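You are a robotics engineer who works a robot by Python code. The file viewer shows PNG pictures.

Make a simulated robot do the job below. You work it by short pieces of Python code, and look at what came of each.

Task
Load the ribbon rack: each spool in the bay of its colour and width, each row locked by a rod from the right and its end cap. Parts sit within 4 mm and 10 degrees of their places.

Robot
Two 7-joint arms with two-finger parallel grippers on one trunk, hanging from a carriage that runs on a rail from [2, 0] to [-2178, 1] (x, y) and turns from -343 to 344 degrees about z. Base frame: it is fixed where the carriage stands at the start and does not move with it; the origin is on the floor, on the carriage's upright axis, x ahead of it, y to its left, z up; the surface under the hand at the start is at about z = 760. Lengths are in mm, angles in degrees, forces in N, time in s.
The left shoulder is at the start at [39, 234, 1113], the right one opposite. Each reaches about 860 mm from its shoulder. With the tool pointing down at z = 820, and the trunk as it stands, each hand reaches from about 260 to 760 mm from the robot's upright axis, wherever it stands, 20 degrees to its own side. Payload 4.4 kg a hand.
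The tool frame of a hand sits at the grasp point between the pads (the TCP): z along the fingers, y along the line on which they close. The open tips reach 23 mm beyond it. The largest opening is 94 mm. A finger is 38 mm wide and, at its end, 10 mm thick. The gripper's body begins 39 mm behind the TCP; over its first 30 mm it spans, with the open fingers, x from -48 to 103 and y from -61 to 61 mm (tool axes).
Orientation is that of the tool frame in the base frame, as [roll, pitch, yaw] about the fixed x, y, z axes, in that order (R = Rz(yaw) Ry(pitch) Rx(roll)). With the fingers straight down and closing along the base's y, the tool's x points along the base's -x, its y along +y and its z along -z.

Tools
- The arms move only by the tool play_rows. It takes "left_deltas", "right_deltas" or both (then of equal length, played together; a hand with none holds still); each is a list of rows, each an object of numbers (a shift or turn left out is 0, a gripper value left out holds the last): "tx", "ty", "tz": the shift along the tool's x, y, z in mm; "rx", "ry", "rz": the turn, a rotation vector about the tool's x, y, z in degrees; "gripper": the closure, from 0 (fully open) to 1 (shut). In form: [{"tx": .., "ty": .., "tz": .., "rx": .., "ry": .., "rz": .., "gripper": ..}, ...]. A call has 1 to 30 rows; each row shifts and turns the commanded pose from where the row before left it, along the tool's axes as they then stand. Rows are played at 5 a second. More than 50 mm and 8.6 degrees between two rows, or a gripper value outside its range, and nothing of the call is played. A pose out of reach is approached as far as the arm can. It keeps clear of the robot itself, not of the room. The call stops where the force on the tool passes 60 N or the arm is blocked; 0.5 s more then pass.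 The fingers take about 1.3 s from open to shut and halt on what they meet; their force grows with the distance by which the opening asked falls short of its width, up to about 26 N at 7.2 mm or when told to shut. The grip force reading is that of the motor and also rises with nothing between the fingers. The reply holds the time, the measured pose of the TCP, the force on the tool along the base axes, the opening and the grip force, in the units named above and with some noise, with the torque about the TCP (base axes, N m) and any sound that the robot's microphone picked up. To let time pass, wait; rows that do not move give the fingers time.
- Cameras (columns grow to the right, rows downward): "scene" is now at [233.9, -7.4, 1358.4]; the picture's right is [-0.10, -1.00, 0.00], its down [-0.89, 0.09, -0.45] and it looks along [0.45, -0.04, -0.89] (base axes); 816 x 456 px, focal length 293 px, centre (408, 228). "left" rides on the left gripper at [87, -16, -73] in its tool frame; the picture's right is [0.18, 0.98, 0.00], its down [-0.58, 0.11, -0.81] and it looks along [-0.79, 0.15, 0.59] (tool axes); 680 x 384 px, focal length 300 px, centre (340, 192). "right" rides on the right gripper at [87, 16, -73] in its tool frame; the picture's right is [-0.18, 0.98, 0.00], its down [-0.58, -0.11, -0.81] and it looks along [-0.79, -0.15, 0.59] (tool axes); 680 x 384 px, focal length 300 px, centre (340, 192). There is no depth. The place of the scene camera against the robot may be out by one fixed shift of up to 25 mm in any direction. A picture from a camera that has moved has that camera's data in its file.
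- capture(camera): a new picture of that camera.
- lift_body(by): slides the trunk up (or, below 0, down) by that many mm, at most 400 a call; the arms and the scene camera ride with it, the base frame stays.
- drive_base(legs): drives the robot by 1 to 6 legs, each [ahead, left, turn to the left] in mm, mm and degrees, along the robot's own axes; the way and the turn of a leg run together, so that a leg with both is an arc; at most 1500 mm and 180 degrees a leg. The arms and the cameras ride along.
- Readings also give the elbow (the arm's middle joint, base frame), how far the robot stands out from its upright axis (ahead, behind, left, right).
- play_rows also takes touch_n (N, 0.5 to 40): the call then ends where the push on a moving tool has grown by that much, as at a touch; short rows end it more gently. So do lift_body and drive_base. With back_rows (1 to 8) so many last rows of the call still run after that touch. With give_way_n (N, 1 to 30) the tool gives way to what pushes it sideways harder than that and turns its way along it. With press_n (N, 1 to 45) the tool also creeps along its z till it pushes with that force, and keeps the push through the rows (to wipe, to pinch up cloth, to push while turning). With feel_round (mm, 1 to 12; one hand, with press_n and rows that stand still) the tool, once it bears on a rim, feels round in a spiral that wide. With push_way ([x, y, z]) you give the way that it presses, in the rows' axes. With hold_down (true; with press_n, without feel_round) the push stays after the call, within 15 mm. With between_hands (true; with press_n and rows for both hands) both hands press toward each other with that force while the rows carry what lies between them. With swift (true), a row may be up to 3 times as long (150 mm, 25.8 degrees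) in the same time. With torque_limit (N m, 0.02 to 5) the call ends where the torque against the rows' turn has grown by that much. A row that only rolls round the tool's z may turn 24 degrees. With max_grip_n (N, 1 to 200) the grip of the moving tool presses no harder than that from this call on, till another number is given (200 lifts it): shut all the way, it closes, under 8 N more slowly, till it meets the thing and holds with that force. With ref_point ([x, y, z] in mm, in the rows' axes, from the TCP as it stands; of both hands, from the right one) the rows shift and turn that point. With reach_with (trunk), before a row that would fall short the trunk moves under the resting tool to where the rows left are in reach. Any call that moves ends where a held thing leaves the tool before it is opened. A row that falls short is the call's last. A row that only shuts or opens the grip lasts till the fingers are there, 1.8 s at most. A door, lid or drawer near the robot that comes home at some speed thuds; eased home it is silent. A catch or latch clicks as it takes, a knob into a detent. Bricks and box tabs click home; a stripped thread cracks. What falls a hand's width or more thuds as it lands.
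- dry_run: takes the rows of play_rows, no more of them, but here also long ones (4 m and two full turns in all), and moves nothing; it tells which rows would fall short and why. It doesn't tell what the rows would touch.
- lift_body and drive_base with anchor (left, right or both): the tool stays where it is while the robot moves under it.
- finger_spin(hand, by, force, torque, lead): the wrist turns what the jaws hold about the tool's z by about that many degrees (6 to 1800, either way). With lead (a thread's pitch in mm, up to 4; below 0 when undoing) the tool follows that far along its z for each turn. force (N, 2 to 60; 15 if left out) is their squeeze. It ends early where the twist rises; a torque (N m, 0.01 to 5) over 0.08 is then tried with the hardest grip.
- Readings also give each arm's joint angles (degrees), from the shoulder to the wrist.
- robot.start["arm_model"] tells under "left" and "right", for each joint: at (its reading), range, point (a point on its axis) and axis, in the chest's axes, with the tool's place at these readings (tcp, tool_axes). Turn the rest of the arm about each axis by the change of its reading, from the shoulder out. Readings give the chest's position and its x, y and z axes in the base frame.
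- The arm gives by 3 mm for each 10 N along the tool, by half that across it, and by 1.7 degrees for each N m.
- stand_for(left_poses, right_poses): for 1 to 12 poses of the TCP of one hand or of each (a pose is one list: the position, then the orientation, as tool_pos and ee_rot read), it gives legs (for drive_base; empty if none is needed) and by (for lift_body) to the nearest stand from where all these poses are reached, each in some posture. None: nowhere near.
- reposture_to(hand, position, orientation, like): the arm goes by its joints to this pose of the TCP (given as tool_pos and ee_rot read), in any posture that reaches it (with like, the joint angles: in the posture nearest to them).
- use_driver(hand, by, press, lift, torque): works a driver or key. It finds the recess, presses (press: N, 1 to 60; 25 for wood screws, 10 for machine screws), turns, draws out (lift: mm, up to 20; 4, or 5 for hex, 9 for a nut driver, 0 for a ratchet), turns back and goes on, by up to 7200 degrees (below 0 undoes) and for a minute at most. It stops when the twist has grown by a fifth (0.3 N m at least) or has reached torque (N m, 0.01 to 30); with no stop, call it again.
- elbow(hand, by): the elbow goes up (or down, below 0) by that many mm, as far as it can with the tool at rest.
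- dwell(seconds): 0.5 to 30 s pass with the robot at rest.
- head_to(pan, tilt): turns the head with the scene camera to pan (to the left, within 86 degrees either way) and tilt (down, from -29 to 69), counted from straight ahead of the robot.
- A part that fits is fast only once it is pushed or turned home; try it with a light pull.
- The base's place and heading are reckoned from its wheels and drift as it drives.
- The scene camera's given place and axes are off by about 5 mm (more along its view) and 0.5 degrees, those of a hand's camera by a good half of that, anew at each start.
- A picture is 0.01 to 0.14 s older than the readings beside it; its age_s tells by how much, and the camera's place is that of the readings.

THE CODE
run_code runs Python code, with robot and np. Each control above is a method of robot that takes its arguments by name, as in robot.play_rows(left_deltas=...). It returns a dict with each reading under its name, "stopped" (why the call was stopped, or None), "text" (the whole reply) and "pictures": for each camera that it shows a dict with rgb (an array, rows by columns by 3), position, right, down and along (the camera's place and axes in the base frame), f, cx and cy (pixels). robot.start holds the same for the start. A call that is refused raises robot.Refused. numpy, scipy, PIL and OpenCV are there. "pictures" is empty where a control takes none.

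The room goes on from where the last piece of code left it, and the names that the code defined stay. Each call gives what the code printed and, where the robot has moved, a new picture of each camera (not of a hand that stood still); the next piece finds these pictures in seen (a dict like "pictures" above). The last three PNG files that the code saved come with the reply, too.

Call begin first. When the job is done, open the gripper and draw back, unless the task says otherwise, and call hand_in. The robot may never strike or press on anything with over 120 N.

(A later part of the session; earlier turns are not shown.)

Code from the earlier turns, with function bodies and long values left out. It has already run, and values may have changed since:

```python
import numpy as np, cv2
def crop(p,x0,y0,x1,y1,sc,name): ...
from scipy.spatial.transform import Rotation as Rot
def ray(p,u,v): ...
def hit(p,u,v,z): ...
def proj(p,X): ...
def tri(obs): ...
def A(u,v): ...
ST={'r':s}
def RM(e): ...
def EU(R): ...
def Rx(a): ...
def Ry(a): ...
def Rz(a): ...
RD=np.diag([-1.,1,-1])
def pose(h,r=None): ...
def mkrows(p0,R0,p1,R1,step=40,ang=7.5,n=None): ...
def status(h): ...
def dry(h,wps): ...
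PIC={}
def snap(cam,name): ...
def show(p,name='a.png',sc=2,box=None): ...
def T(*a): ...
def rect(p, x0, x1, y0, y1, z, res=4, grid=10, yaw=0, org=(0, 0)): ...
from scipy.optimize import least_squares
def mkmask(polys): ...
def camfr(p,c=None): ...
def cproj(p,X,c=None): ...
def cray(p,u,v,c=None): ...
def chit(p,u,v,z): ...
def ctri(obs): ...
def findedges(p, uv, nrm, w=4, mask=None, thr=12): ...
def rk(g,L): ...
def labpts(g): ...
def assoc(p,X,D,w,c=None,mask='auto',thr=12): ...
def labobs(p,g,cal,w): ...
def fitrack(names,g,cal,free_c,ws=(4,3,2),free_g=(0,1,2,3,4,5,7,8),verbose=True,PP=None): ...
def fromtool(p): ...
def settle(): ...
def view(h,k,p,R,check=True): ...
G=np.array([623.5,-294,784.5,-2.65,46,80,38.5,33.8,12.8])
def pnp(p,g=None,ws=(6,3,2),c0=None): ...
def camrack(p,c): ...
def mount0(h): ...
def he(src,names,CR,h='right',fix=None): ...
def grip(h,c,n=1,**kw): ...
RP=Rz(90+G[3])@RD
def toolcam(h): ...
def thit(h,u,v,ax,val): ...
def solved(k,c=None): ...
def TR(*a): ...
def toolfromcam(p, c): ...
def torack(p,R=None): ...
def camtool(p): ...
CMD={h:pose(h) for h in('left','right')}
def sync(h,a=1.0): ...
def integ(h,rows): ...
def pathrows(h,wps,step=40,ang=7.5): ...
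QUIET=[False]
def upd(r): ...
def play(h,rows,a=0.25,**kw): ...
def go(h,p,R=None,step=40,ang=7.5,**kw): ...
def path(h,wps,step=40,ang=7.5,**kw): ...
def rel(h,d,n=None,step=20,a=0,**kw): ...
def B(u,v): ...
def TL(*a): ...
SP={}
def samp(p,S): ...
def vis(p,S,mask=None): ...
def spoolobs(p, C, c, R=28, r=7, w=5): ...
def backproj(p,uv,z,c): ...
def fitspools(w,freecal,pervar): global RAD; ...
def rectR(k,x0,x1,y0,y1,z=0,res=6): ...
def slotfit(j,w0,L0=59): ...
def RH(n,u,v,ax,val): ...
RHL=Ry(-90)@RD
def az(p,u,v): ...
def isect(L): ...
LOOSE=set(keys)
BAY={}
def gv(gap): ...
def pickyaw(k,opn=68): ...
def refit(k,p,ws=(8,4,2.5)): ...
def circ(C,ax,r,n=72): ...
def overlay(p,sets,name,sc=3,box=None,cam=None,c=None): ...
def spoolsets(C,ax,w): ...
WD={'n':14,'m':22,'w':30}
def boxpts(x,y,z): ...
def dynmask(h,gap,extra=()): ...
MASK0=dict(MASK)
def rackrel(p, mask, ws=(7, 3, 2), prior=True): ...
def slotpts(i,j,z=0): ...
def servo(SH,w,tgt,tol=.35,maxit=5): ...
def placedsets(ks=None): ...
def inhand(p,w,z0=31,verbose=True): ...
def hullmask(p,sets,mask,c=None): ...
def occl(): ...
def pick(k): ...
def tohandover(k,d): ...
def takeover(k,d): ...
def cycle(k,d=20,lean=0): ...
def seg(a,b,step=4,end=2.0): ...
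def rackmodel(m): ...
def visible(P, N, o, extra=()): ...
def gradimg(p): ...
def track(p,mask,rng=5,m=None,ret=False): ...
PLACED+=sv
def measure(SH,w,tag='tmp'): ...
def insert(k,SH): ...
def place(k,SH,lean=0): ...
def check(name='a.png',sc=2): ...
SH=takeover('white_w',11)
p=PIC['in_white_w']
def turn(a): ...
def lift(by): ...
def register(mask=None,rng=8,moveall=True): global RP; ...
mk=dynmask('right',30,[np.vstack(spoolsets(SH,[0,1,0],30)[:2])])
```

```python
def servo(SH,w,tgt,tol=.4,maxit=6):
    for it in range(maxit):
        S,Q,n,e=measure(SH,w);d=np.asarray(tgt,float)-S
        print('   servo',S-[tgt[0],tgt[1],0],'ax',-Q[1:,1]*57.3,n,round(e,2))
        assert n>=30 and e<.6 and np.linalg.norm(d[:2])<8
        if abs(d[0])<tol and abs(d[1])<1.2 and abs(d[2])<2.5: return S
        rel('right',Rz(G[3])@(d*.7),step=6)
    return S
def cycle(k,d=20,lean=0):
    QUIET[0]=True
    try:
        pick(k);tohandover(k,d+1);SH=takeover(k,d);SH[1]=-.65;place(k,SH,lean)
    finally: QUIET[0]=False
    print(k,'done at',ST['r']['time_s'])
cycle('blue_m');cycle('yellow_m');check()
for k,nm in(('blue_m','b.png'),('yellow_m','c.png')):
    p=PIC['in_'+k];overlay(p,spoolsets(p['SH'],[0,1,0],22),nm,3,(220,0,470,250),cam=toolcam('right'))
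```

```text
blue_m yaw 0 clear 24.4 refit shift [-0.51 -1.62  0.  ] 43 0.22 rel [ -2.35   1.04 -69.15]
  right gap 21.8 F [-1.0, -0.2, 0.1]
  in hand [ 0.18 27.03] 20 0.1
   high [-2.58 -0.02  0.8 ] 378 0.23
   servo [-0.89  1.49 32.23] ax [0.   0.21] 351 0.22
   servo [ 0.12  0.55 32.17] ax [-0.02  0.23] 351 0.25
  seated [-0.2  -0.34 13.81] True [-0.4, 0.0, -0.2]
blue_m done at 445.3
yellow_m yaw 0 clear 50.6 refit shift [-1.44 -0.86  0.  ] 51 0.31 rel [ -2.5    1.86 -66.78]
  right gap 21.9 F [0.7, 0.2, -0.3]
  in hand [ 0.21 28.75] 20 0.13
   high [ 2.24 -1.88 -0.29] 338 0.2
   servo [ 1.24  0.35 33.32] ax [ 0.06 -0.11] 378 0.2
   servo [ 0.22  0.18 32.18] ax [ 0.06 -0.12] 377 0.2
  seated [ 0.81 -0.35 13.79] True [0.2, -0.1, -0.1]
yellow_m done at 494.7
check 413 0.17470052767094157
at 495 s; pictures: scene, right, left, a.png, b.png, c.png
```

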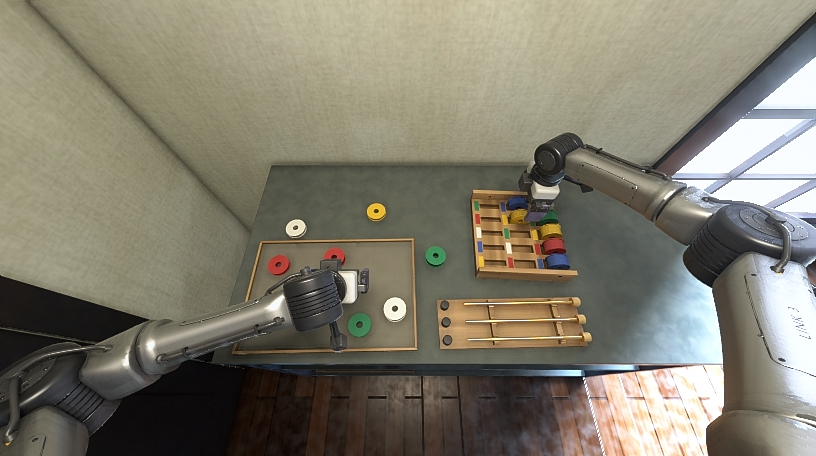

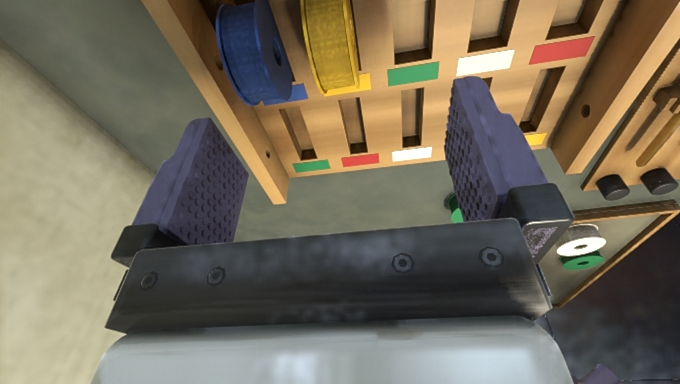

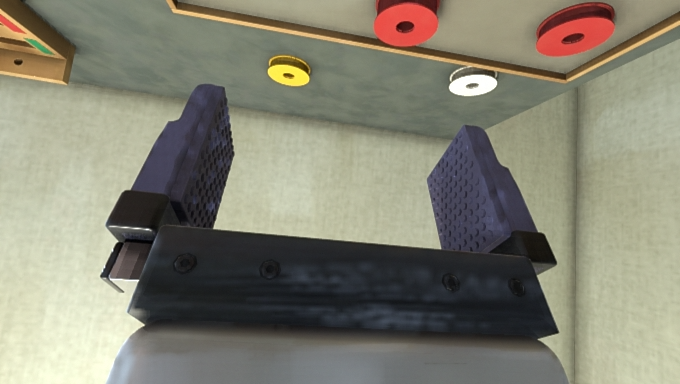

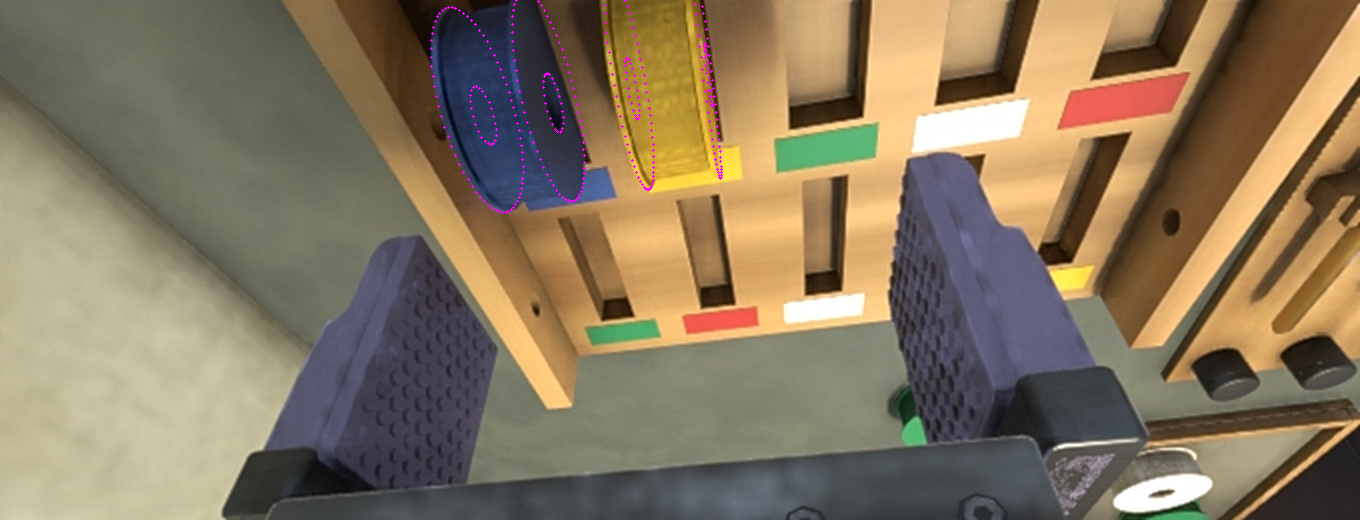

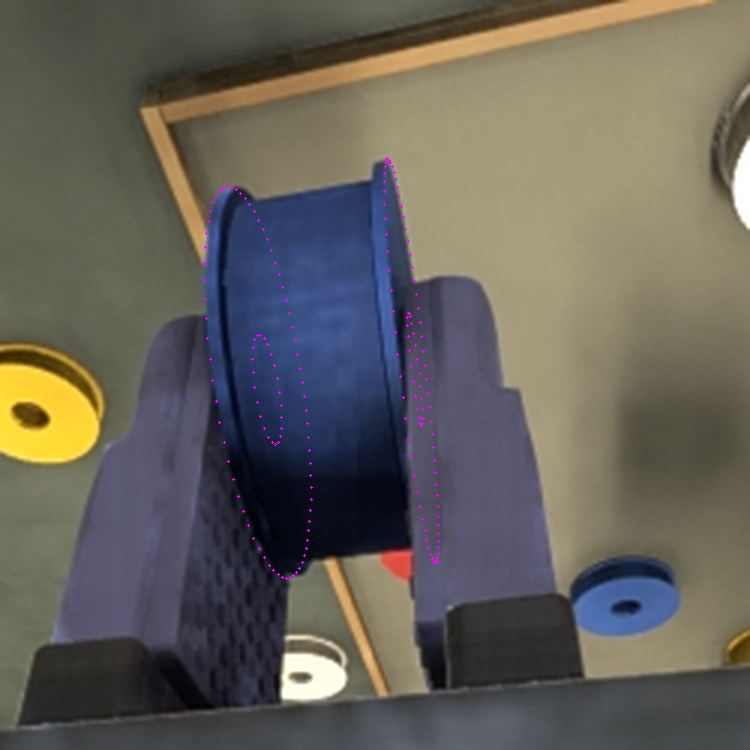

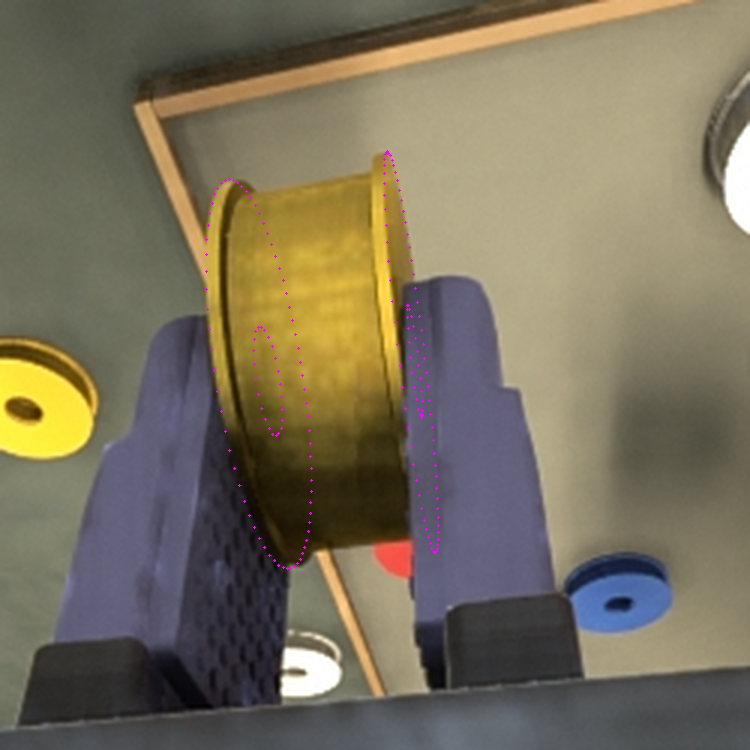

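```python
def cycle(k,d=20,lean=0):
    QUIET[0]=True
    try:
        pick(k);tohandover(k,d);SH=takeover(k,d);SH[1]=-.65;place(k,SH,lean)
    finally: QUIET[0]=False
    print(k,'done at',ST['r']['time_s'])
cycle('red_m');cycle('white_m');check()
for k,nm in(('red_m','b.png'),('white_m','c.png')):
    p=PIC['in_'+k];overlay(p,spoolsets(p['SH'],[0,1,0],22),nm,2,(220,0,470,250),cam=toolcam('right'))
```

```text
no refit
  right gap 21.9 F [3.8, 0.0, -0.1]
  in hand [-0.35 29.52] 20 0.08
   high [-2.59 -1.1   0.25] 325 0.2
   servo [-0.85  0.73 33.  ] ax [ 0.34 -0.07] 335 0.26
   servo [-0.88 -0.29 31.87] ax [ 0.34 -0.08] 337 0.26
   servo [ 0.17 -0.17 32.79] ax [ 0.34 -0.06] 335 0.24
  seated [ 0.32  0.1  14.2 ] True [-0.6, 0.3, 0.6]
red_m done at 547.6
white_m yaw 0 clear 15.1 refit shift [-0.1  -1.79  0.  ] 43 0.19 rel [ -1.23  -1.97 -69.48]
  right gap 21.8 F [-0.7, -0.3, 0.5]
  in hand [-2.6 28.4] 20 0.1
   high [ 0.16 -1.2   0.29] 306 0.19
   servo [ 0.5  -0.58 32.77] ax [-0.18 -0.15] 271 0.23
   servo [ 0.54 -0.62 32.82] ax [-0.19 -0.15] 273 0.2
   servo [-0.43 -0.77 31.22] ax [-0.19 -0.17] 272 0.21
   servo [ 0.59 -0.66 31.18] ax [-0.19 -0.15] 265 0.21
   servo [ 0.52  0.4  31.08] ax [-0.19 -0.17] 269 0.22
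   servo [-0.49  0.34 31.99] ax [-0.19 -0.16] 276 0.2
  seated [ 0.01 -0.09 14.04] True [0.1, 0.0, -0.3]
white_m done at 601.1
check 350 0.1734763741135276
at 602 s; pictures: scene, right, a.png, b.png, c.png
```

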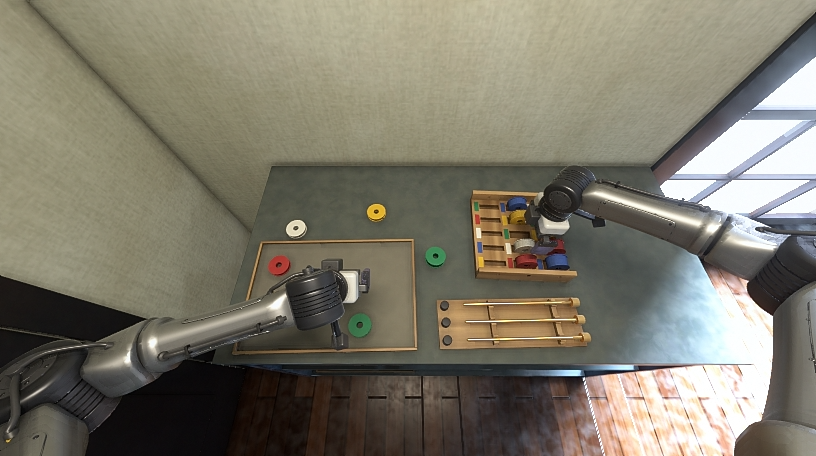

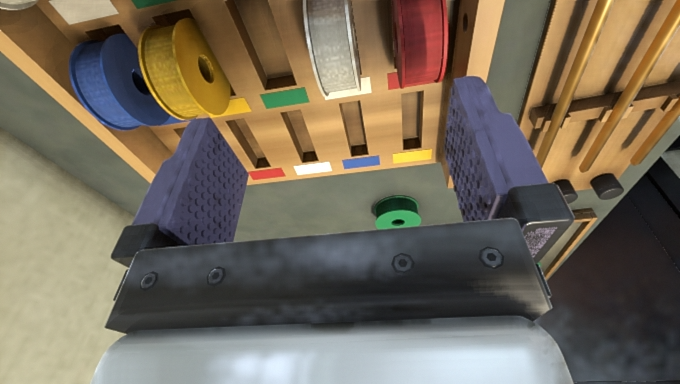

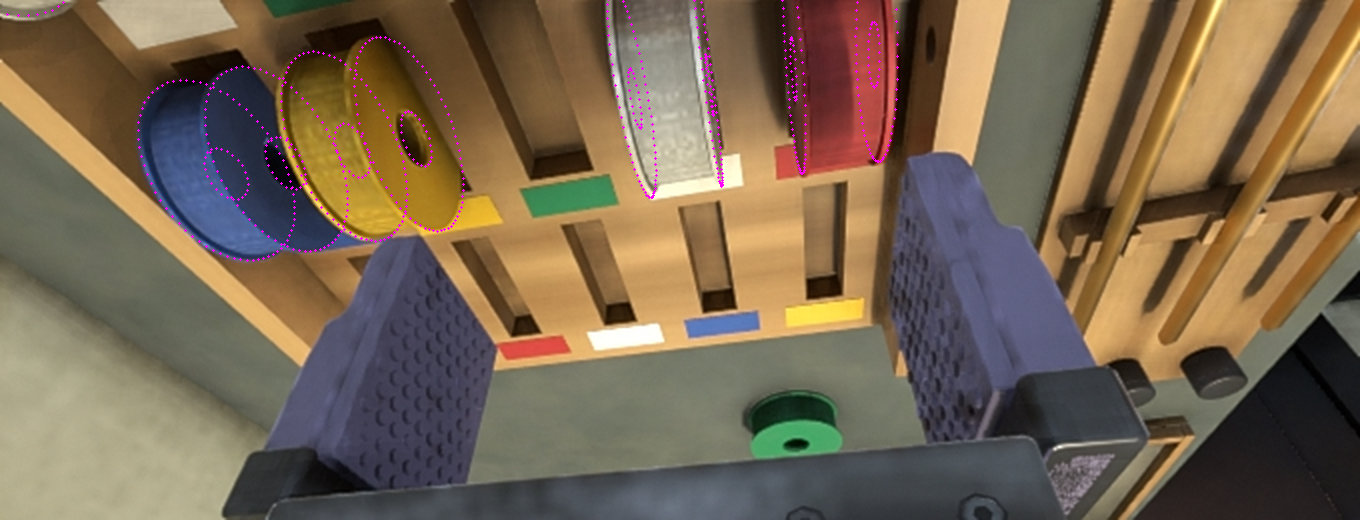

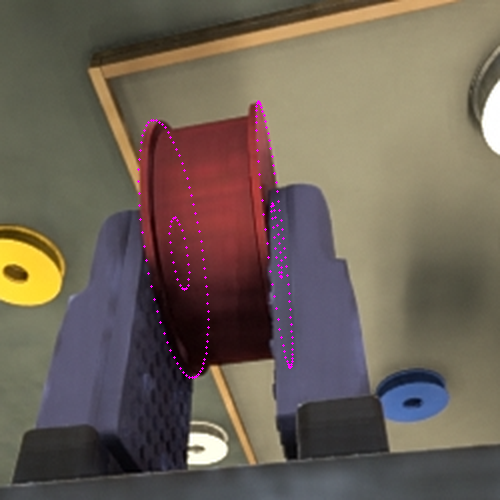

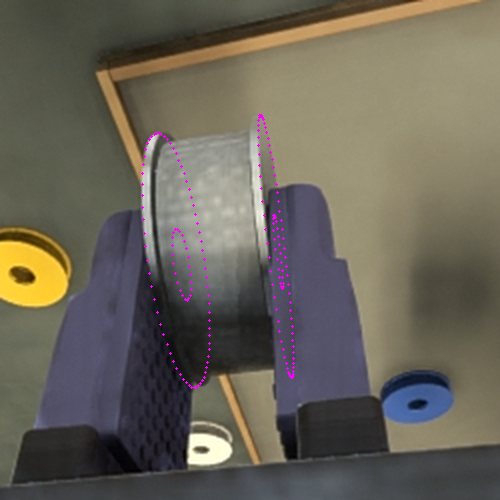

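```python
cycle('green_n',lean=12);check()
p=PIC['in_green_n'];overlay(p,spoolsets(p['SH'],[0,1,0],14),'b.png',3,(220,0,470,250),cam=toolcam('right'))
show(PIC['held_green_n'],'c.png',3,(220,40,470,250))
```

```text
green_n yaw 0 clear 99.0 refit shift [ 0.44 -1.6   0.  ] 50 0.18 rel [ -0.77  -1.6  -76.26]
  right gap 13.6 F [-3.2, -0.4, 0.5]
  in hand [-0.31 29.08] 18 0.06
   high [ 0.54 -1.37 -0.15] 205 0.17
   servo [ 0.73  0.4  32.96] ax [0.08 0.02] 188 0.24
   servo [ 0.7   0.39 31.85] ax [0.07 0.02] 180 0.22
   servo [-0.34  0.34 30.75] ax [0.05 0.01] 183 0.26
  seated [-0.03  0.74 14.33] True [-1.1, 0.0, 0.0]
green_n done at 651.5
check 206 0.1818580749125993
at 652 s; pictures: scene, right, a.png, b.png, c.png
```

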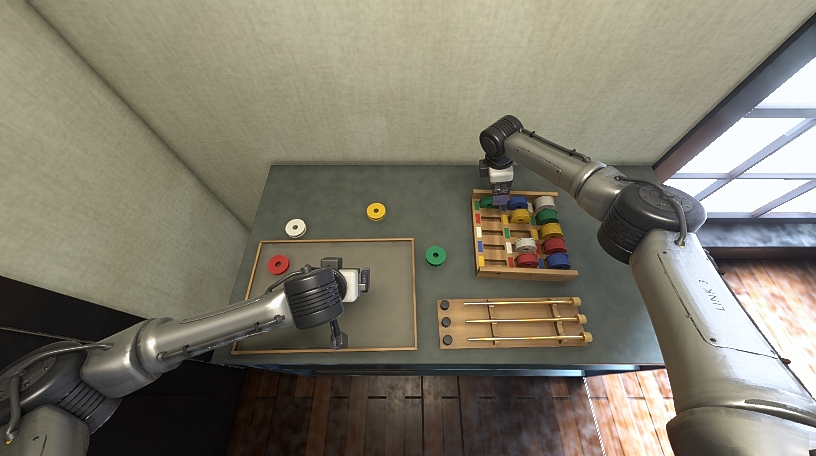

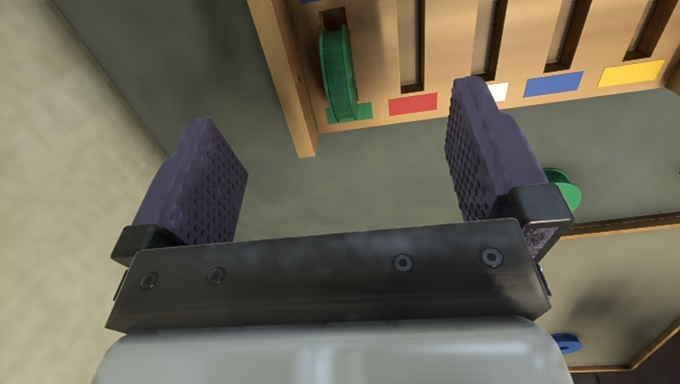

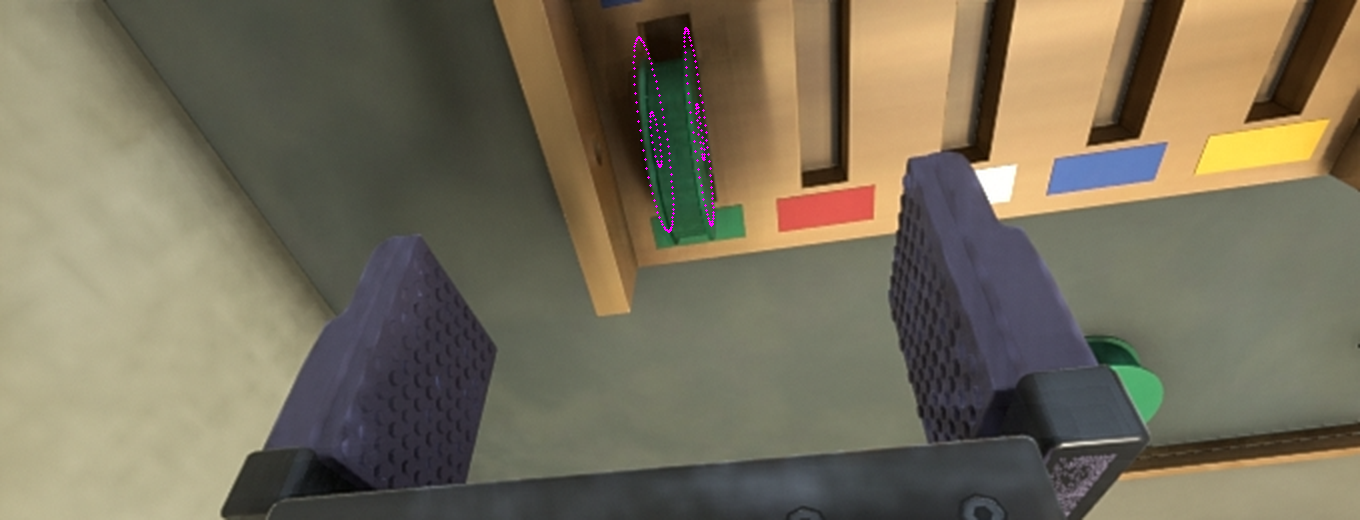

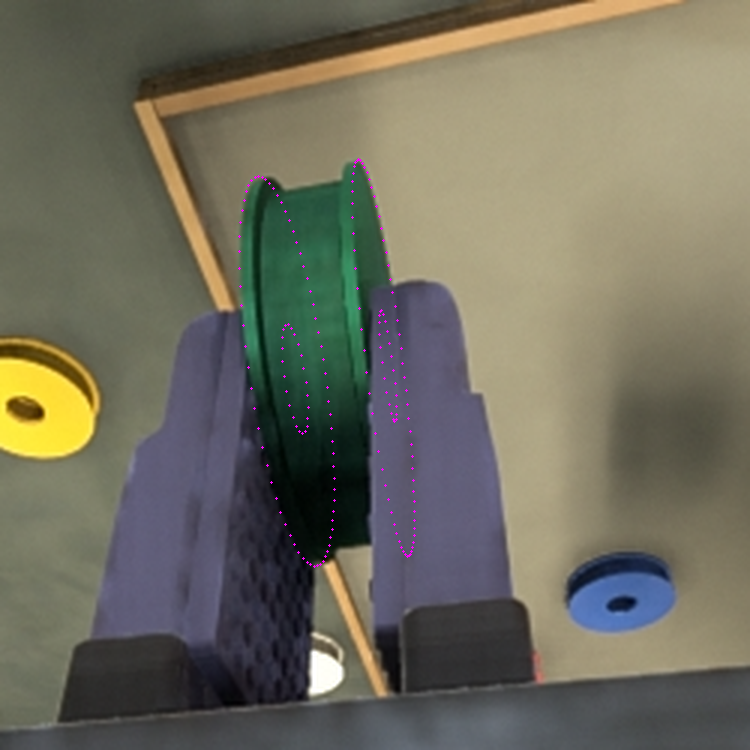

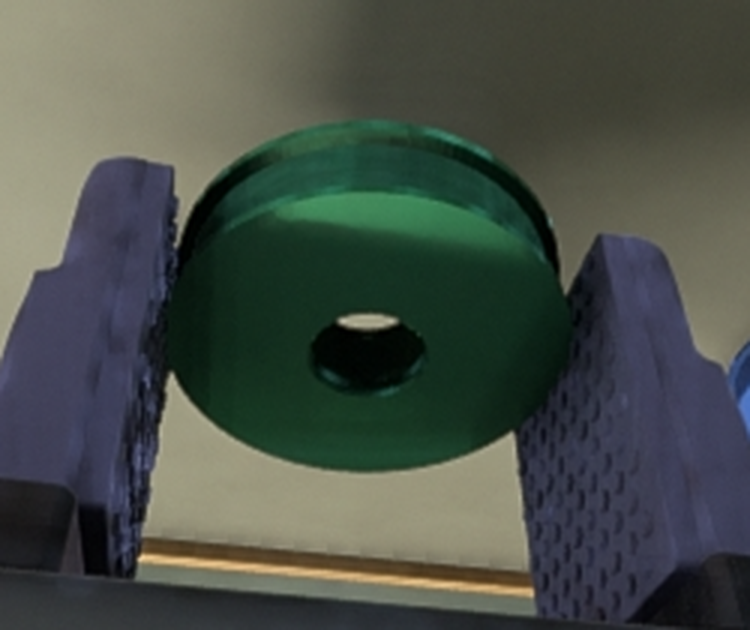

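```python
def spoolvis(k,P,o,off):
    d=o-P;L=np.linalg.norm(d,axis=1);d=d/L[:,None];T_=np.arange(1.2,130,1.);Q=P[:,None,:]+d[:,None,:]*T_[None,:,None]
    ok=P[:,2]>2;ax=np.abs(Q[...,0])
    ok&=~((ax>117)&(ax<131)&(Q[...,2]<31)&(Q[...,1]>-120)&(Q[...,1]<134)).any(1)
    for k2 in PLACED:
        i,j=BAY[k2];w=WD[k2[-1]];dx,dy=off.get(k2,(0,0));mg=-.3 if k2==k else 2
        ok&=~((np.abs(Q[...,0]-46*i-dx)<w/2+mg)&(np.hypot(Q[...,1]-80*j-dy,Q[...,2]-13.6)<28+mg)&(np.hypot(Q[...,1]-80*j-dy,Q[...,2]-13.6)>7)).any(1)
    return ok
OFF={}
def spoolpts(k,x):
    i,j=BAY[k];w=WD[k[-1]];P=[];D=[]
    for s_ in(1,-1):
        for r_,n_ in((28,60),(8,20)):
            t=np.linspace(0,2*np.pi,n_,endpoint=False)
            P.append(np.c_[np.full(n_,46*i+x[0]+s_*w/2),80*j+x[1]+r_*np.cos(t),13.6+(x[2] if len(x)>2 else 0)+r_*np.sin(t)]);D.append(np.c_[0*t,-np.sin(t),np.cos(t)])
    return np.vstack(P),np.vstack(D)
def fitplaced(k,views,freez=False):
    # views: list of (picture, solved cal, mask)
    data=[]
    for p,c,mask in views:
        o,Rc=camrack(p,c);P,D=spoolpts(k,OFF.get(k,(0,0)))
        ok=spoolvis(k,P,o,OFF)&((P-o)@Rc[:,2]>25);ok&=vis(p,np.clip(cproj(p,rk(G,P),c),-10,2000),mask)
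        if ok.sum()>5: data.append((p,c,mask,ok,D[ok]@Rz(G[3]).T))
    if not data: return None
    best=[]
    for dx in(-1,-.5,0,.5,1):
        for dy in np.arange(-6,6.1,.5):
            P,_=spoolpts(k,(dx,dy));tot=[]
            for p,c,mask,ok,Dw in data:
                X=rk(G,P[ok]);uv=cproj(p,X,c);t=cproj(p,X+Dw*.1,c)-uv;t/=np.linalg.norm(t,axis=1,keepdims=True);gx,gy=gradimg(p)
                u=np.clip(uv[:,0].astype(int),0,679);v=np.clip(uv[:,1].astype(int),0,383)
                tot.append(np.minimum(np.linalg.norm(-gx[v,u]*t[:,1:2]+gy[v,u]*t[:,0:1],axis=1),20))
            best.append((np.concatenate(tot).mean(),dx,dy))
    x=np.array(max(best)[1:]+((0,) if freez else ()),float)
    for w in(2,1.5):
        P,_=spoolpts(k,x);ob=[assoc(p,rk(G,P[ok]),Dw,w,c,mask,thr=4) for p,c,mask,ok,Dw in data]
        def res(x):
            P,_=spoolpts(k,x)
            return np.concatenate([(((cproj(p,rk(G,P[ok]),c)-m)*n).sum(1))[k2] for (p,c,mask,ok,Dw),(m,n,k2) in zip(data,ob)]+[x*.05])
        f=least_squares(res,x,loss='cauchy',f_scale=.4);x=f.x
    return x,len(f.fun),np.median(np.abs(f.fun))
def placedsets(ks=None):
    out=[]
    for k in (PLACED if ks is None else ks):
        i,j=BAY[k];dx,dy=OFF.get(k,(0,0));out+=[rk(G,S) for S in spoolsets([46*i+dx,80*j+dy,13.6],[1,0,0],WD[k[-1]])]
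    return out
def survey(poses,freez=False):
    V=[]
    for q,R in poses:
        r=go('right',rk(G,q),Rz(G[3])@R);settle();p=snap('right','sv%d'%len(V));c,n,e=track(p,MASK0['right']);print('view',n,round(e,2));V.append((p,c,MASK0['right']))
    for k in PLACED:
        f=fitplaced(k,V,freez)
        if f: OFF[k]=tuple(f[0][:2]);print(k,BAY[k],f[0],f[1],round(f[2],2))
    return V
SURV=[([20,50,150],Rz(45)@Ry(15)@RD),([-40,40,150],Rz(0)@Ry(15)@RD),([-40,-50,150],Rz(0)@Ry(15)@RD),([20,-60,150],Rz(50)@Ry(15)@RD)]
V=survey(SURV)
overlay(V[1][0],placedsets(),'a.png',2,(0,0,680,260),c=V[1][1]);overlay(V[0][0],placedsets(),'b.png',2,(0,0,680,260),c=V[0][1])
```

```text
view 346 0.12
view 364 0.17
view 266 0.16
view 338 0.18
yellow_w (0, -1) [-0.52 -0.98] 165 0.29
red_w (-1, -1) [-0.49 -0.5 ] 182 0.27
green_w (1, -1) [-0.33  0.94] 203 0.37
blue_w (-2, -1) [ 0.2  -0.82] 63 0.13
white_w (2, -1) [-0.48  0.78] 232 0.33
blue_m (2, 0) [ 0.19 -0.1 ] 307 0.24
yellow_m (1, 0) [ 1.08 -0.73] 339 0.32
red_m (-2, 0) [0.27 0.78] 63 0.32
white_m (-1, 0) [-0.09 -2.  ] 240 0.29
green_n (2, 1) [-0.43  5.02] 226 0.27
at 661 s; pictures: scene, right, a.png, b.png
```

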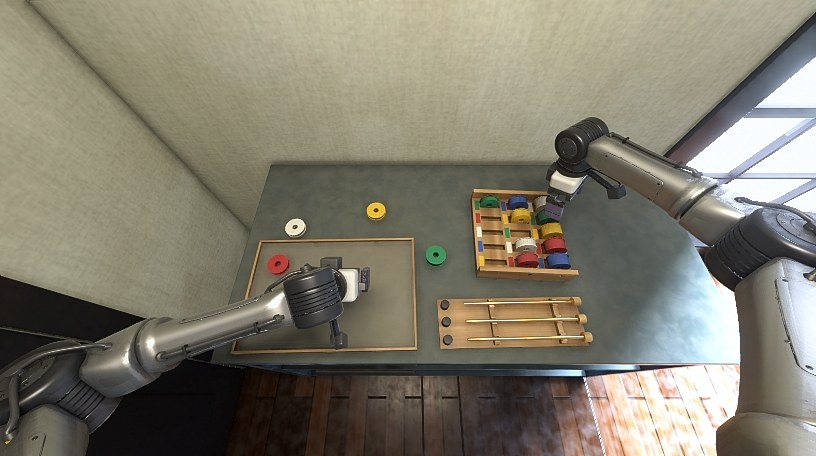

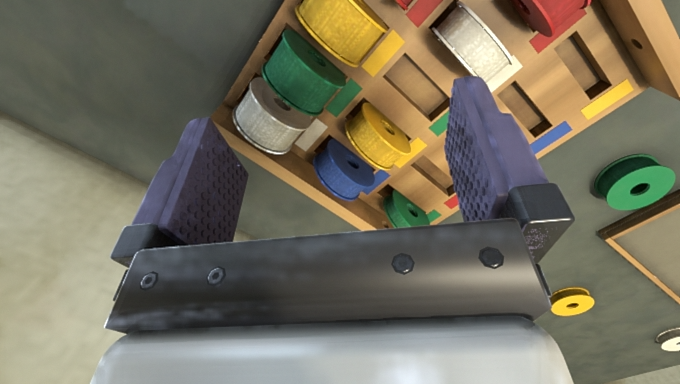

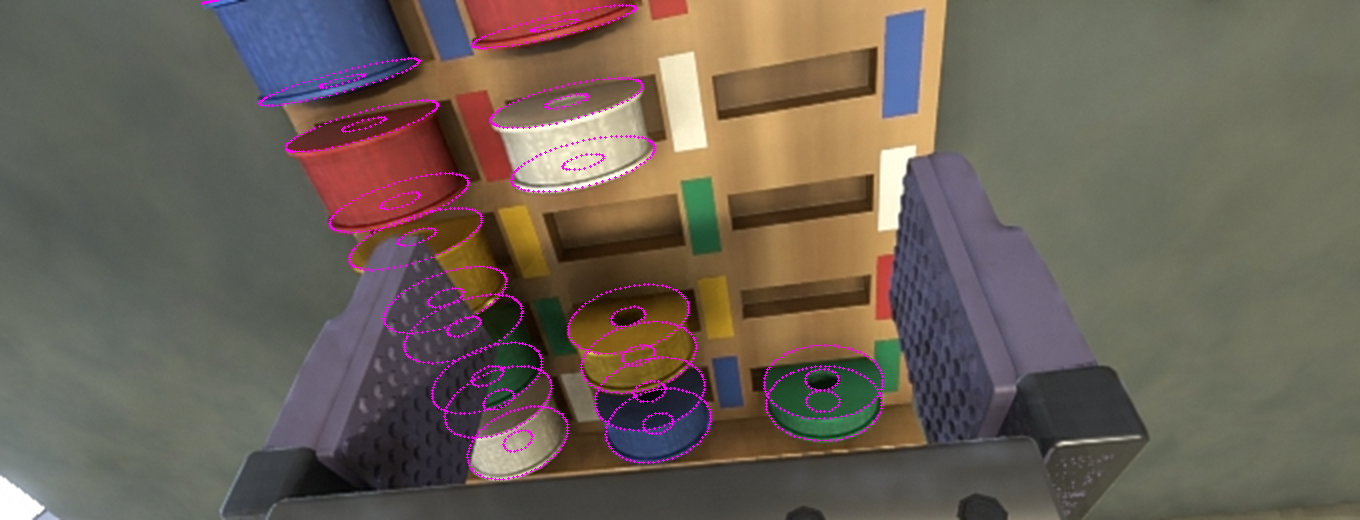

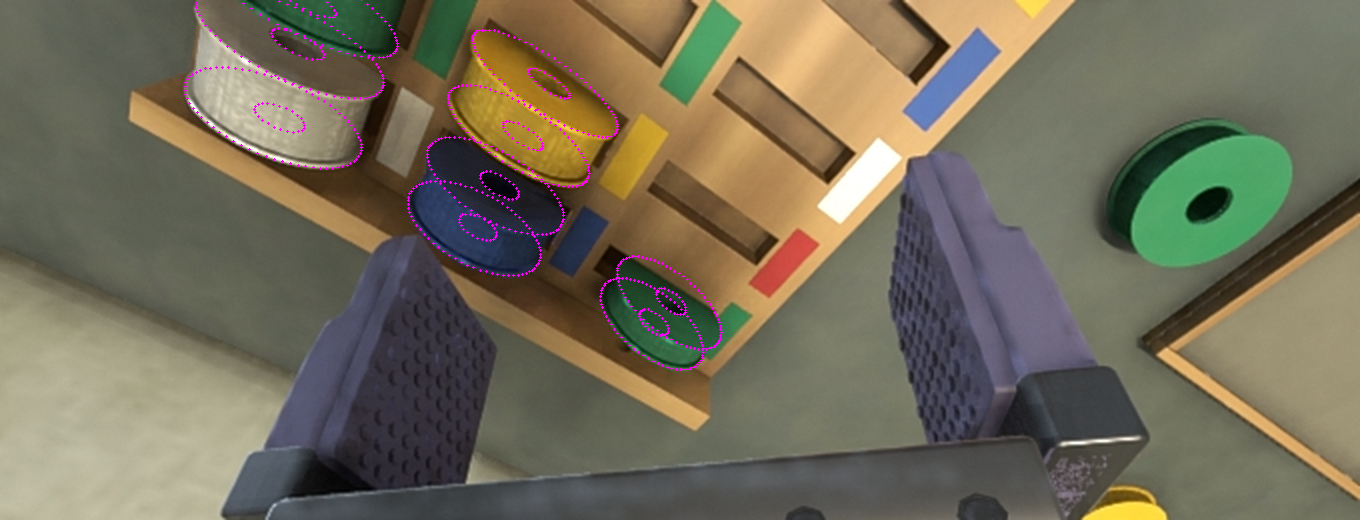

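```python
def relgap(k): 
    return WD[k[-1]]+{'n':10,'m':6,'w':4}[k[-1]]
def recentre(k,d=20):
    w=WD[k[-1]];i,j=BAY[k];dx,dy=OFF[k];SH=np.array([0,-.65,51.-d]);og=relgap(k)+1
    tg=lambda z:rk(G,[46*i+dx,80*j+dy,z])-RP@SH
    path('right',[(tg(100),RP),(tg(50),RP)]);grip('right',gv(og))
    def meas():
        settle();p=snap('right','tmp');c,n,e=track(p,dynmask('right',og));q,Q=toolfromcam(p,c);assert n>40 and e<.5;return q+Q@SH
    for it in range(4):
        S=meas();e=np.array([46*i+dx,80*j+dy,42])-S;print('  over',e)
        if abs(e[0])<.7 and abs(e[1])<.9 and abs(e[2])<2: break
        rel('right',Rz(G[3])@(e*.85),step=5)
    r=rel('right',[0,0,13.6-S[2]],step=3,touch_n=3);assert not r['stopped']
    grip('right',1,max_grip_n=12);settle();print('  gap',ST['r']['right_finger_gap'],ST['r']['right_force'])
    PLACED.remove(k)
    rel('right',[0,0,3],step=1.5);SH,_=inhand(snap('right','in_'+k),w,51-d);SH[1]=-.65
    for it in range(4):
        S,Q,n,e=measure(SH,w);e=np.array([46*i,80*j,16.5])-S;print('  mid',e)
        if abs(e[1])<.7: break
        rel('right',Rz(G[3])@(e*[.6,.9,.6]),step=2)
    r=rel('right',[0,0,11.5-S[2]],step=.7,touch_n=2);S,Q,n,e=measure(SH,w);print('  seated',S-[46*i,80*j,0],ST['r']['right_force'])
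    grip('right',gv(relgap(k)),max_grip_n=200);settle();PLACED.append(k);OFF[k]=(0,0)
    rel('right',[0,0,25],step=5);rel('right',[0,0,45],step=22);grip('right',0)
QUIET[0]=True;recentre('green_n');QUIET[0]=False
V=survey(SURV[:1]);overlay(V[0][0],placedsets(),'b.png',2,(0,0,680,260),c=V[0][1])
```

```text
over [ 0.21  0.2  -7.18]
  over [ 0.2   0.12 -1.53]
  gap 14.1 [0.1, 0.2, -0.1]
  in hand [ 0.07 31.15] 19 0.1
  mid [-0.27 -5.09 -0.7 ]
  mid [ 0.11 -0.9  -0.01]
  mid [0.12 0.15 0.1 ]
  seated [-0.23 -0.33 13.83] [-0.1, 0.9, 0.5]
view 349 0.12
green_w (1, -1) [-1.64  0.95] 22 0.09
white_w (2, -1) [-0.41  0.63] 76 0.28
blue_m (2, 0) [0.28 0.02] 83 0.23
yellow_m (1, 0) [ 1.05 -0.68] 92 0.25
green_n (2, 1) [-0.78 -0.34] 89 0.33
at 685 s; pictures: scene, right, b.png
```

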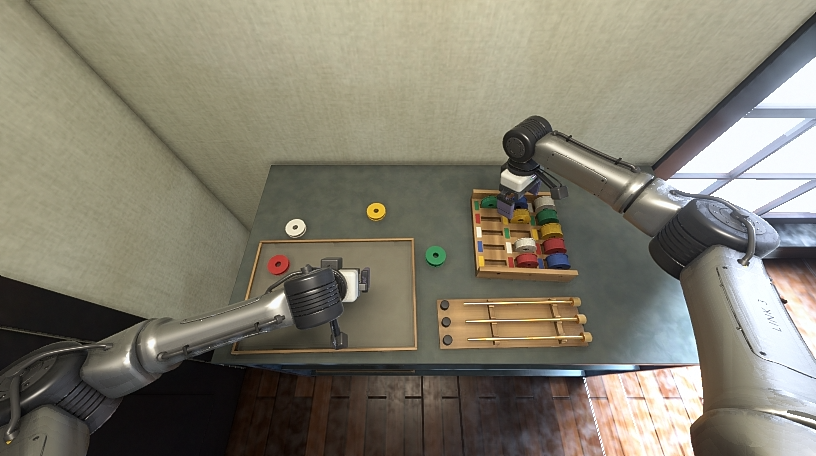

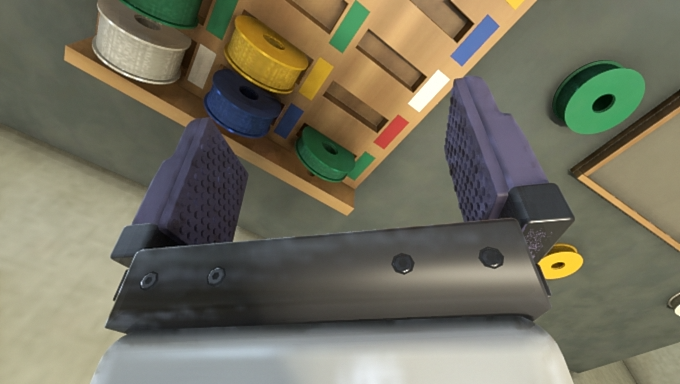

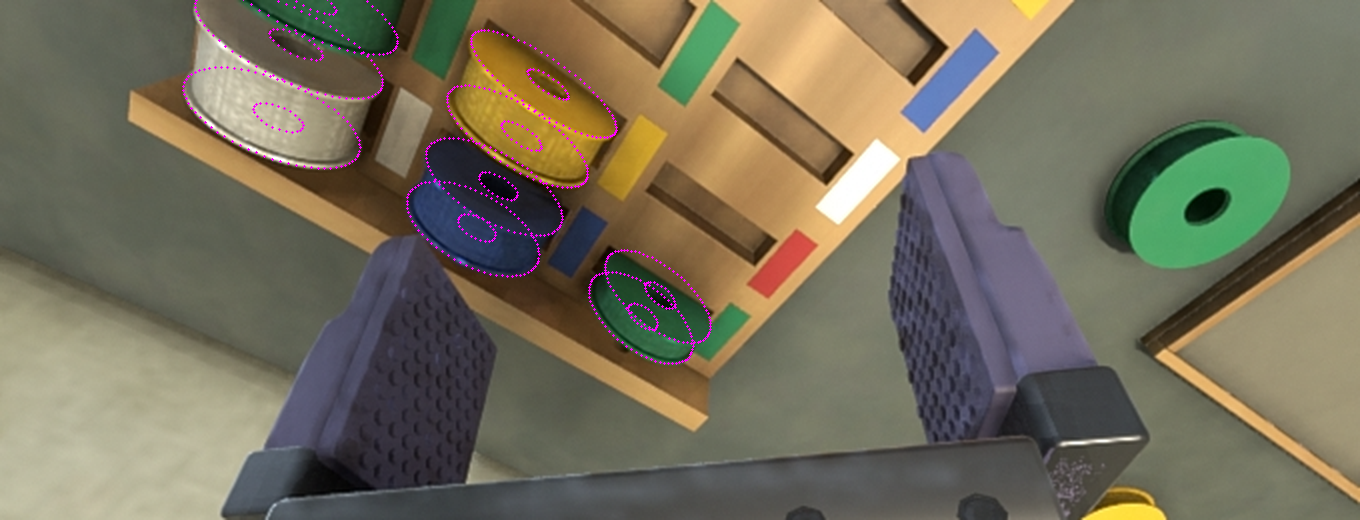

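```python
def insert(k,SH):
    w=WD[k[-1]];i,j=BAY[k]
    for tr in range(4):
        S=servo(SH,w,[46*i,80*j,31.5],tol=.5)
        r=rel('right',[0,0,-(S[2]-22.5)],step=1.5,touch_n=3)
        if not r['stopped']: break
        S,Q,n,e=measure(SH,w);print('   touched at',S-[46*i,80*j,0]);rel('right',[0,0,31.5-S[2]],step=3)
    else: raise RuntimeError('no entry')
    S,Q,n,e=measure(SH,w)
    r=rel('right',Rz(G[3])@[(46*i-S[0])*.5,(80*j-S[1])*.7,-(S[2]-11.5)],step=.8,touch_n=2.5);S,Q,n,e=measure(SH,w,'seat_'+k);print('  seated',S-[46*i,80*j,0],bool(r['stopped']),ST['r']['right_force'])
    assert S[2]<16.5
    grip('right',gv(relgap(k)));settle()
    rel('right',[0,0,25],step=5);rel('right',[0,0,45],step=22);grip('right',0);PLACED.append(k)
cycle('red_n');cycle('blue_n')
V=survey(SURV[:2]);overlay(V[1][0],placedsets(),'b.png',2,(0,0,680,260),c=V[1][1])
```

```text
red_n yaw 0 clear 31.5 refit shift [-0.07 -1.34  0.  ] 24 0.1 rel [ -3.15   1.5  -77.28]
  right gap 13.9 F [3.3, 0.1, 0.0]
  in hand [ 0.75 30.01] 19 0.09
   high [ 0.09 -1.13 -0.44] 197 0.15
   servo [-0.89  0.61 32.35] ax [-0.27 -0.14] 198 0.2
   servo [ 0.11  0.79 32.29] ax [-0.25 -0.14] 202 0.17
  seated [ 0.78  0.12 13.73] True [0.2, 0.1, 0.6]
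red_n done at 735.3
blue_n yaw 0 clear 99.0 refit shift [-0.72 -0.33  0.  ] 43 0.18 rel [ -0.7    0.22 -76.15]
  right gap 13.9 F [2.3, -0.2, -0.2]
  in hand [-0.45 29.59] 18 0.06
   high [ 0.96 -0.8  -0.34] 205 0.17
   servo [ 1.06 -0.2  33.33] ax [0.27 0.02] 209 0.17
   servo [ 0.02 -0.35 32.21] ax [0.27 0.03] 207 0.19
  seated [ 0.35 -0.74 13.68] True [-0.2, -0.5, 0.2]
blue_n done at 783.2
view 294 0.12
view 277 0.16
yellow_w (0, -1) [-0.77 -0.92] 22 0.2
red_w (-1, -1) [-0.54 -0.49] 82 0.24
green_w (1, -1) [-1.6   1.07] 43 0.12
blue_w (-2, -1) [-0.25  5.43] 32 0.37
white_w (2, -1) [-0.43  0.68] 106 0.32
blue_m (2, 0) [ 0.19 -0.08] 147 0.25
yellow_m (1, 0) [ 1.14 -0.75] 180 0.3
red_m (-2, 0) [0.39 0.3 ] 32 0.17
white_m (-1, 0) [-0.11 -2.19] 90 0.24
green_n (2, 1) [-0.83 -0.34] 171 0.35
red_n (1, 1) [ 0.64 -1.94] 179 0.37
blue_n (-1, 1) [ 0.45 -1.21] 150 0.31
at 788 s; pictures: scene, right, b.png
```

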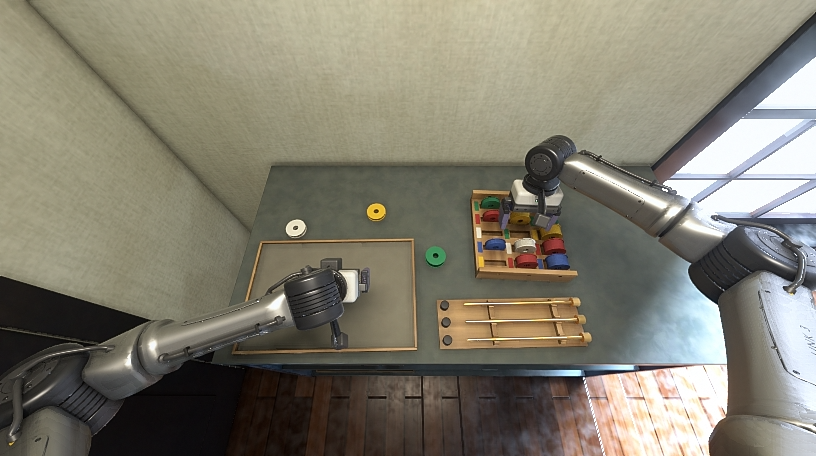

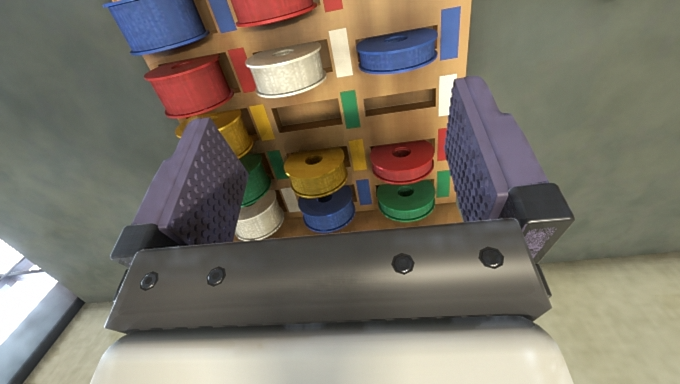

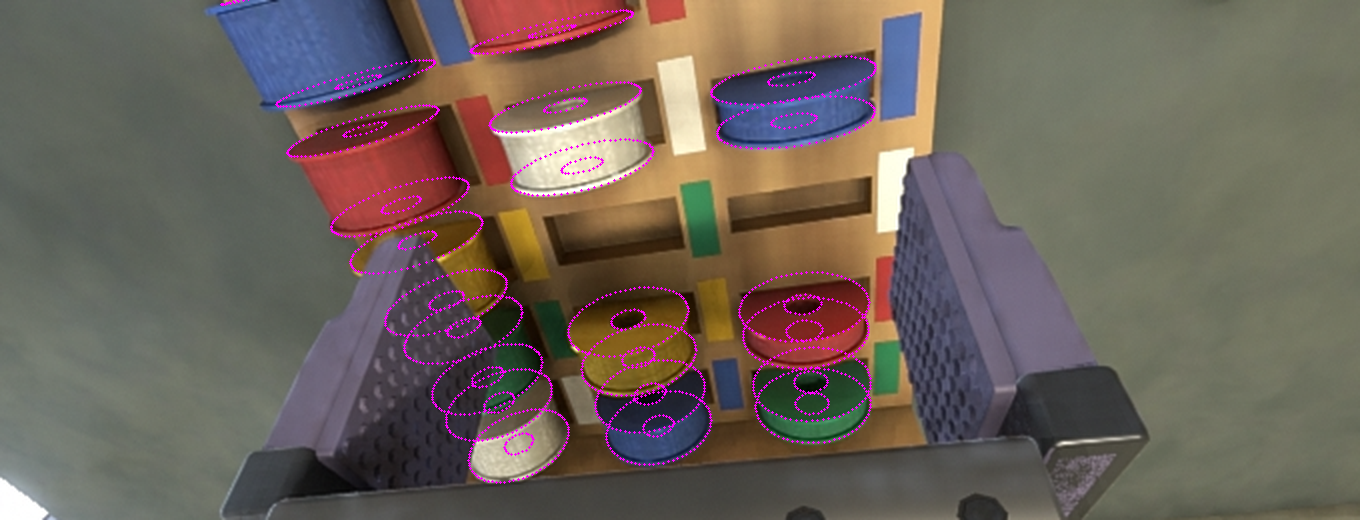

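```python
OFF['blue_w']=(0.2,-.8)
go('right',[560,-130,1040],Rz(100)@RD);go('left',[400,300,1020],RD)
turn(-25);lift(-80)
go('right',rk(G,[-30,-20,160]),Rz(90+G[3])@Ry(10)@RD);register();status('right')
for k in LOOSE:
    C=SP[k];print(k,C,dry('left',[([C[0],C[1],905],RD),([C[0],C[1],785],RD)]))
```

```text
base [-2.4, 0.1, -9.6] [-1.3, 0.7, 1262.9]
chest [-0.4, -0.1, 1182.9]
register 357 0.15 [-0.88 -0.57  1.46] 0.02
right pos [594.7, -309.9, 942.5] rot [179.9, -9.9, -92.1] F [-0.1, -0.1, 0.5] T [-0.01, -0.02, 0.04] gap 94.0 gf 0.0 
   q [75.1, 27.5, -76.8, 72.3, 67.6, -97.4, -54.9] elb [307.9, -438.7, 1099.3] t 799.6
white_n [651.45 361.74 775.57] every row is in reach
green_m [559.12 -46.54 781.64] every row is in reach
yellow_n [709.79 127.27 774.66] every row is in reach
at 800 s; pictures: scene, right, left
```

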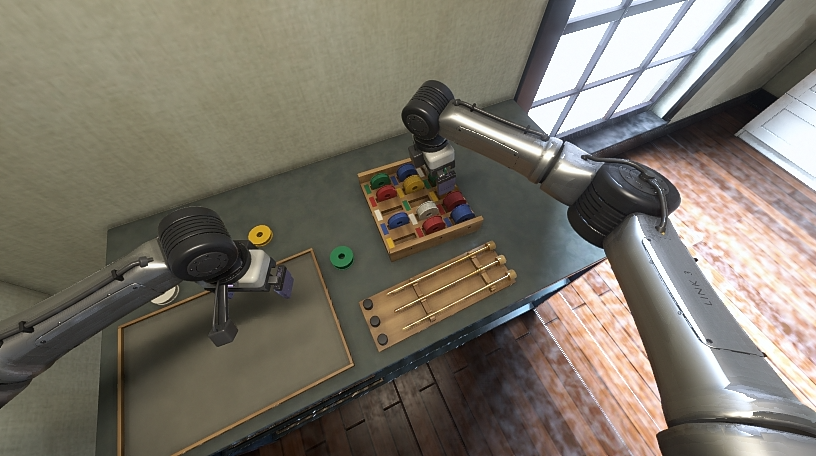

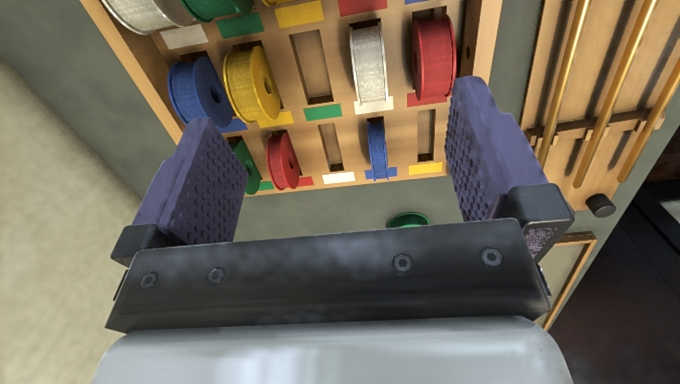

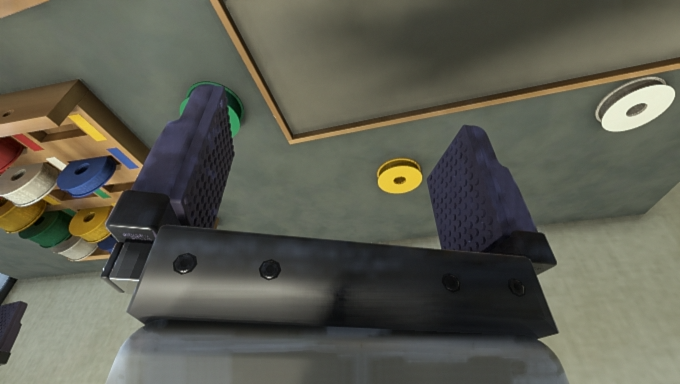

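```python
p=snap('left','tr');print(chit(p,290,142,779),chit(p,211,0,779),chit(p,679,70,779))
_py=pickyaw
def pickyaw(k,opn=68):
    if k=='green_m': return -60,99
    return _py(k,opn)
HO=np.array([540.,-20,935])
def tohandover(k,d):
    w=WD[k[-1]];zs=24.6-w/2;RR=Rz(90)@RD
    if CMD['right'][0][2]<930: rel('right',[0,0,50],step=30)
    wl=[([450,120,940],Ry(-35)@RD),(HO-[zs,0,0],RHL)]
    wr=[([540,-200,1020],RR),(HO+[0,0,51-d+65],RR)]
    for h,wp in(('left',wl),('right',wr)):
        t=dry(h,wp);assert 'every row' in t,t
        r=path(h,wp);assert not r['stopped']
    grip('right',gv(w+16));settle()
    r=rel('right',[0,0,-30],step=15,a=.25);r=rel('right',[0,0,-35],step=5,touch_n=4);assert not r['stopped'];settle()
    return snap('right','ho_'+k)
go('right',[540,-330,1000],RP)
pick('green_m');status('left')
```

```text
[610.94  15.89 779.  ] [466.6   12.25 779.  ] [608.73 370.24 779.  ]
green_m yaw -60 clear 99.0 refit shift [ 0.1  -3.25  0.  ] 39 0.21 rel [  0.83   0.22 -69.09]
left pos [557.2, -47.0, 872.4] rot [-179.9, 0.1, 119.7] F [0.6, -0.5, -0.3] T [0.04, 0.02, -0.02] gap 55.8 gf 16.1 
   q [71.3, 18.4, -85.5, 81.8, 72.7, -86.0, 12.6] elb [435.8, 255.3, 1066.0] t 811.4
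at 811 s; pictures: scene, right, left
```

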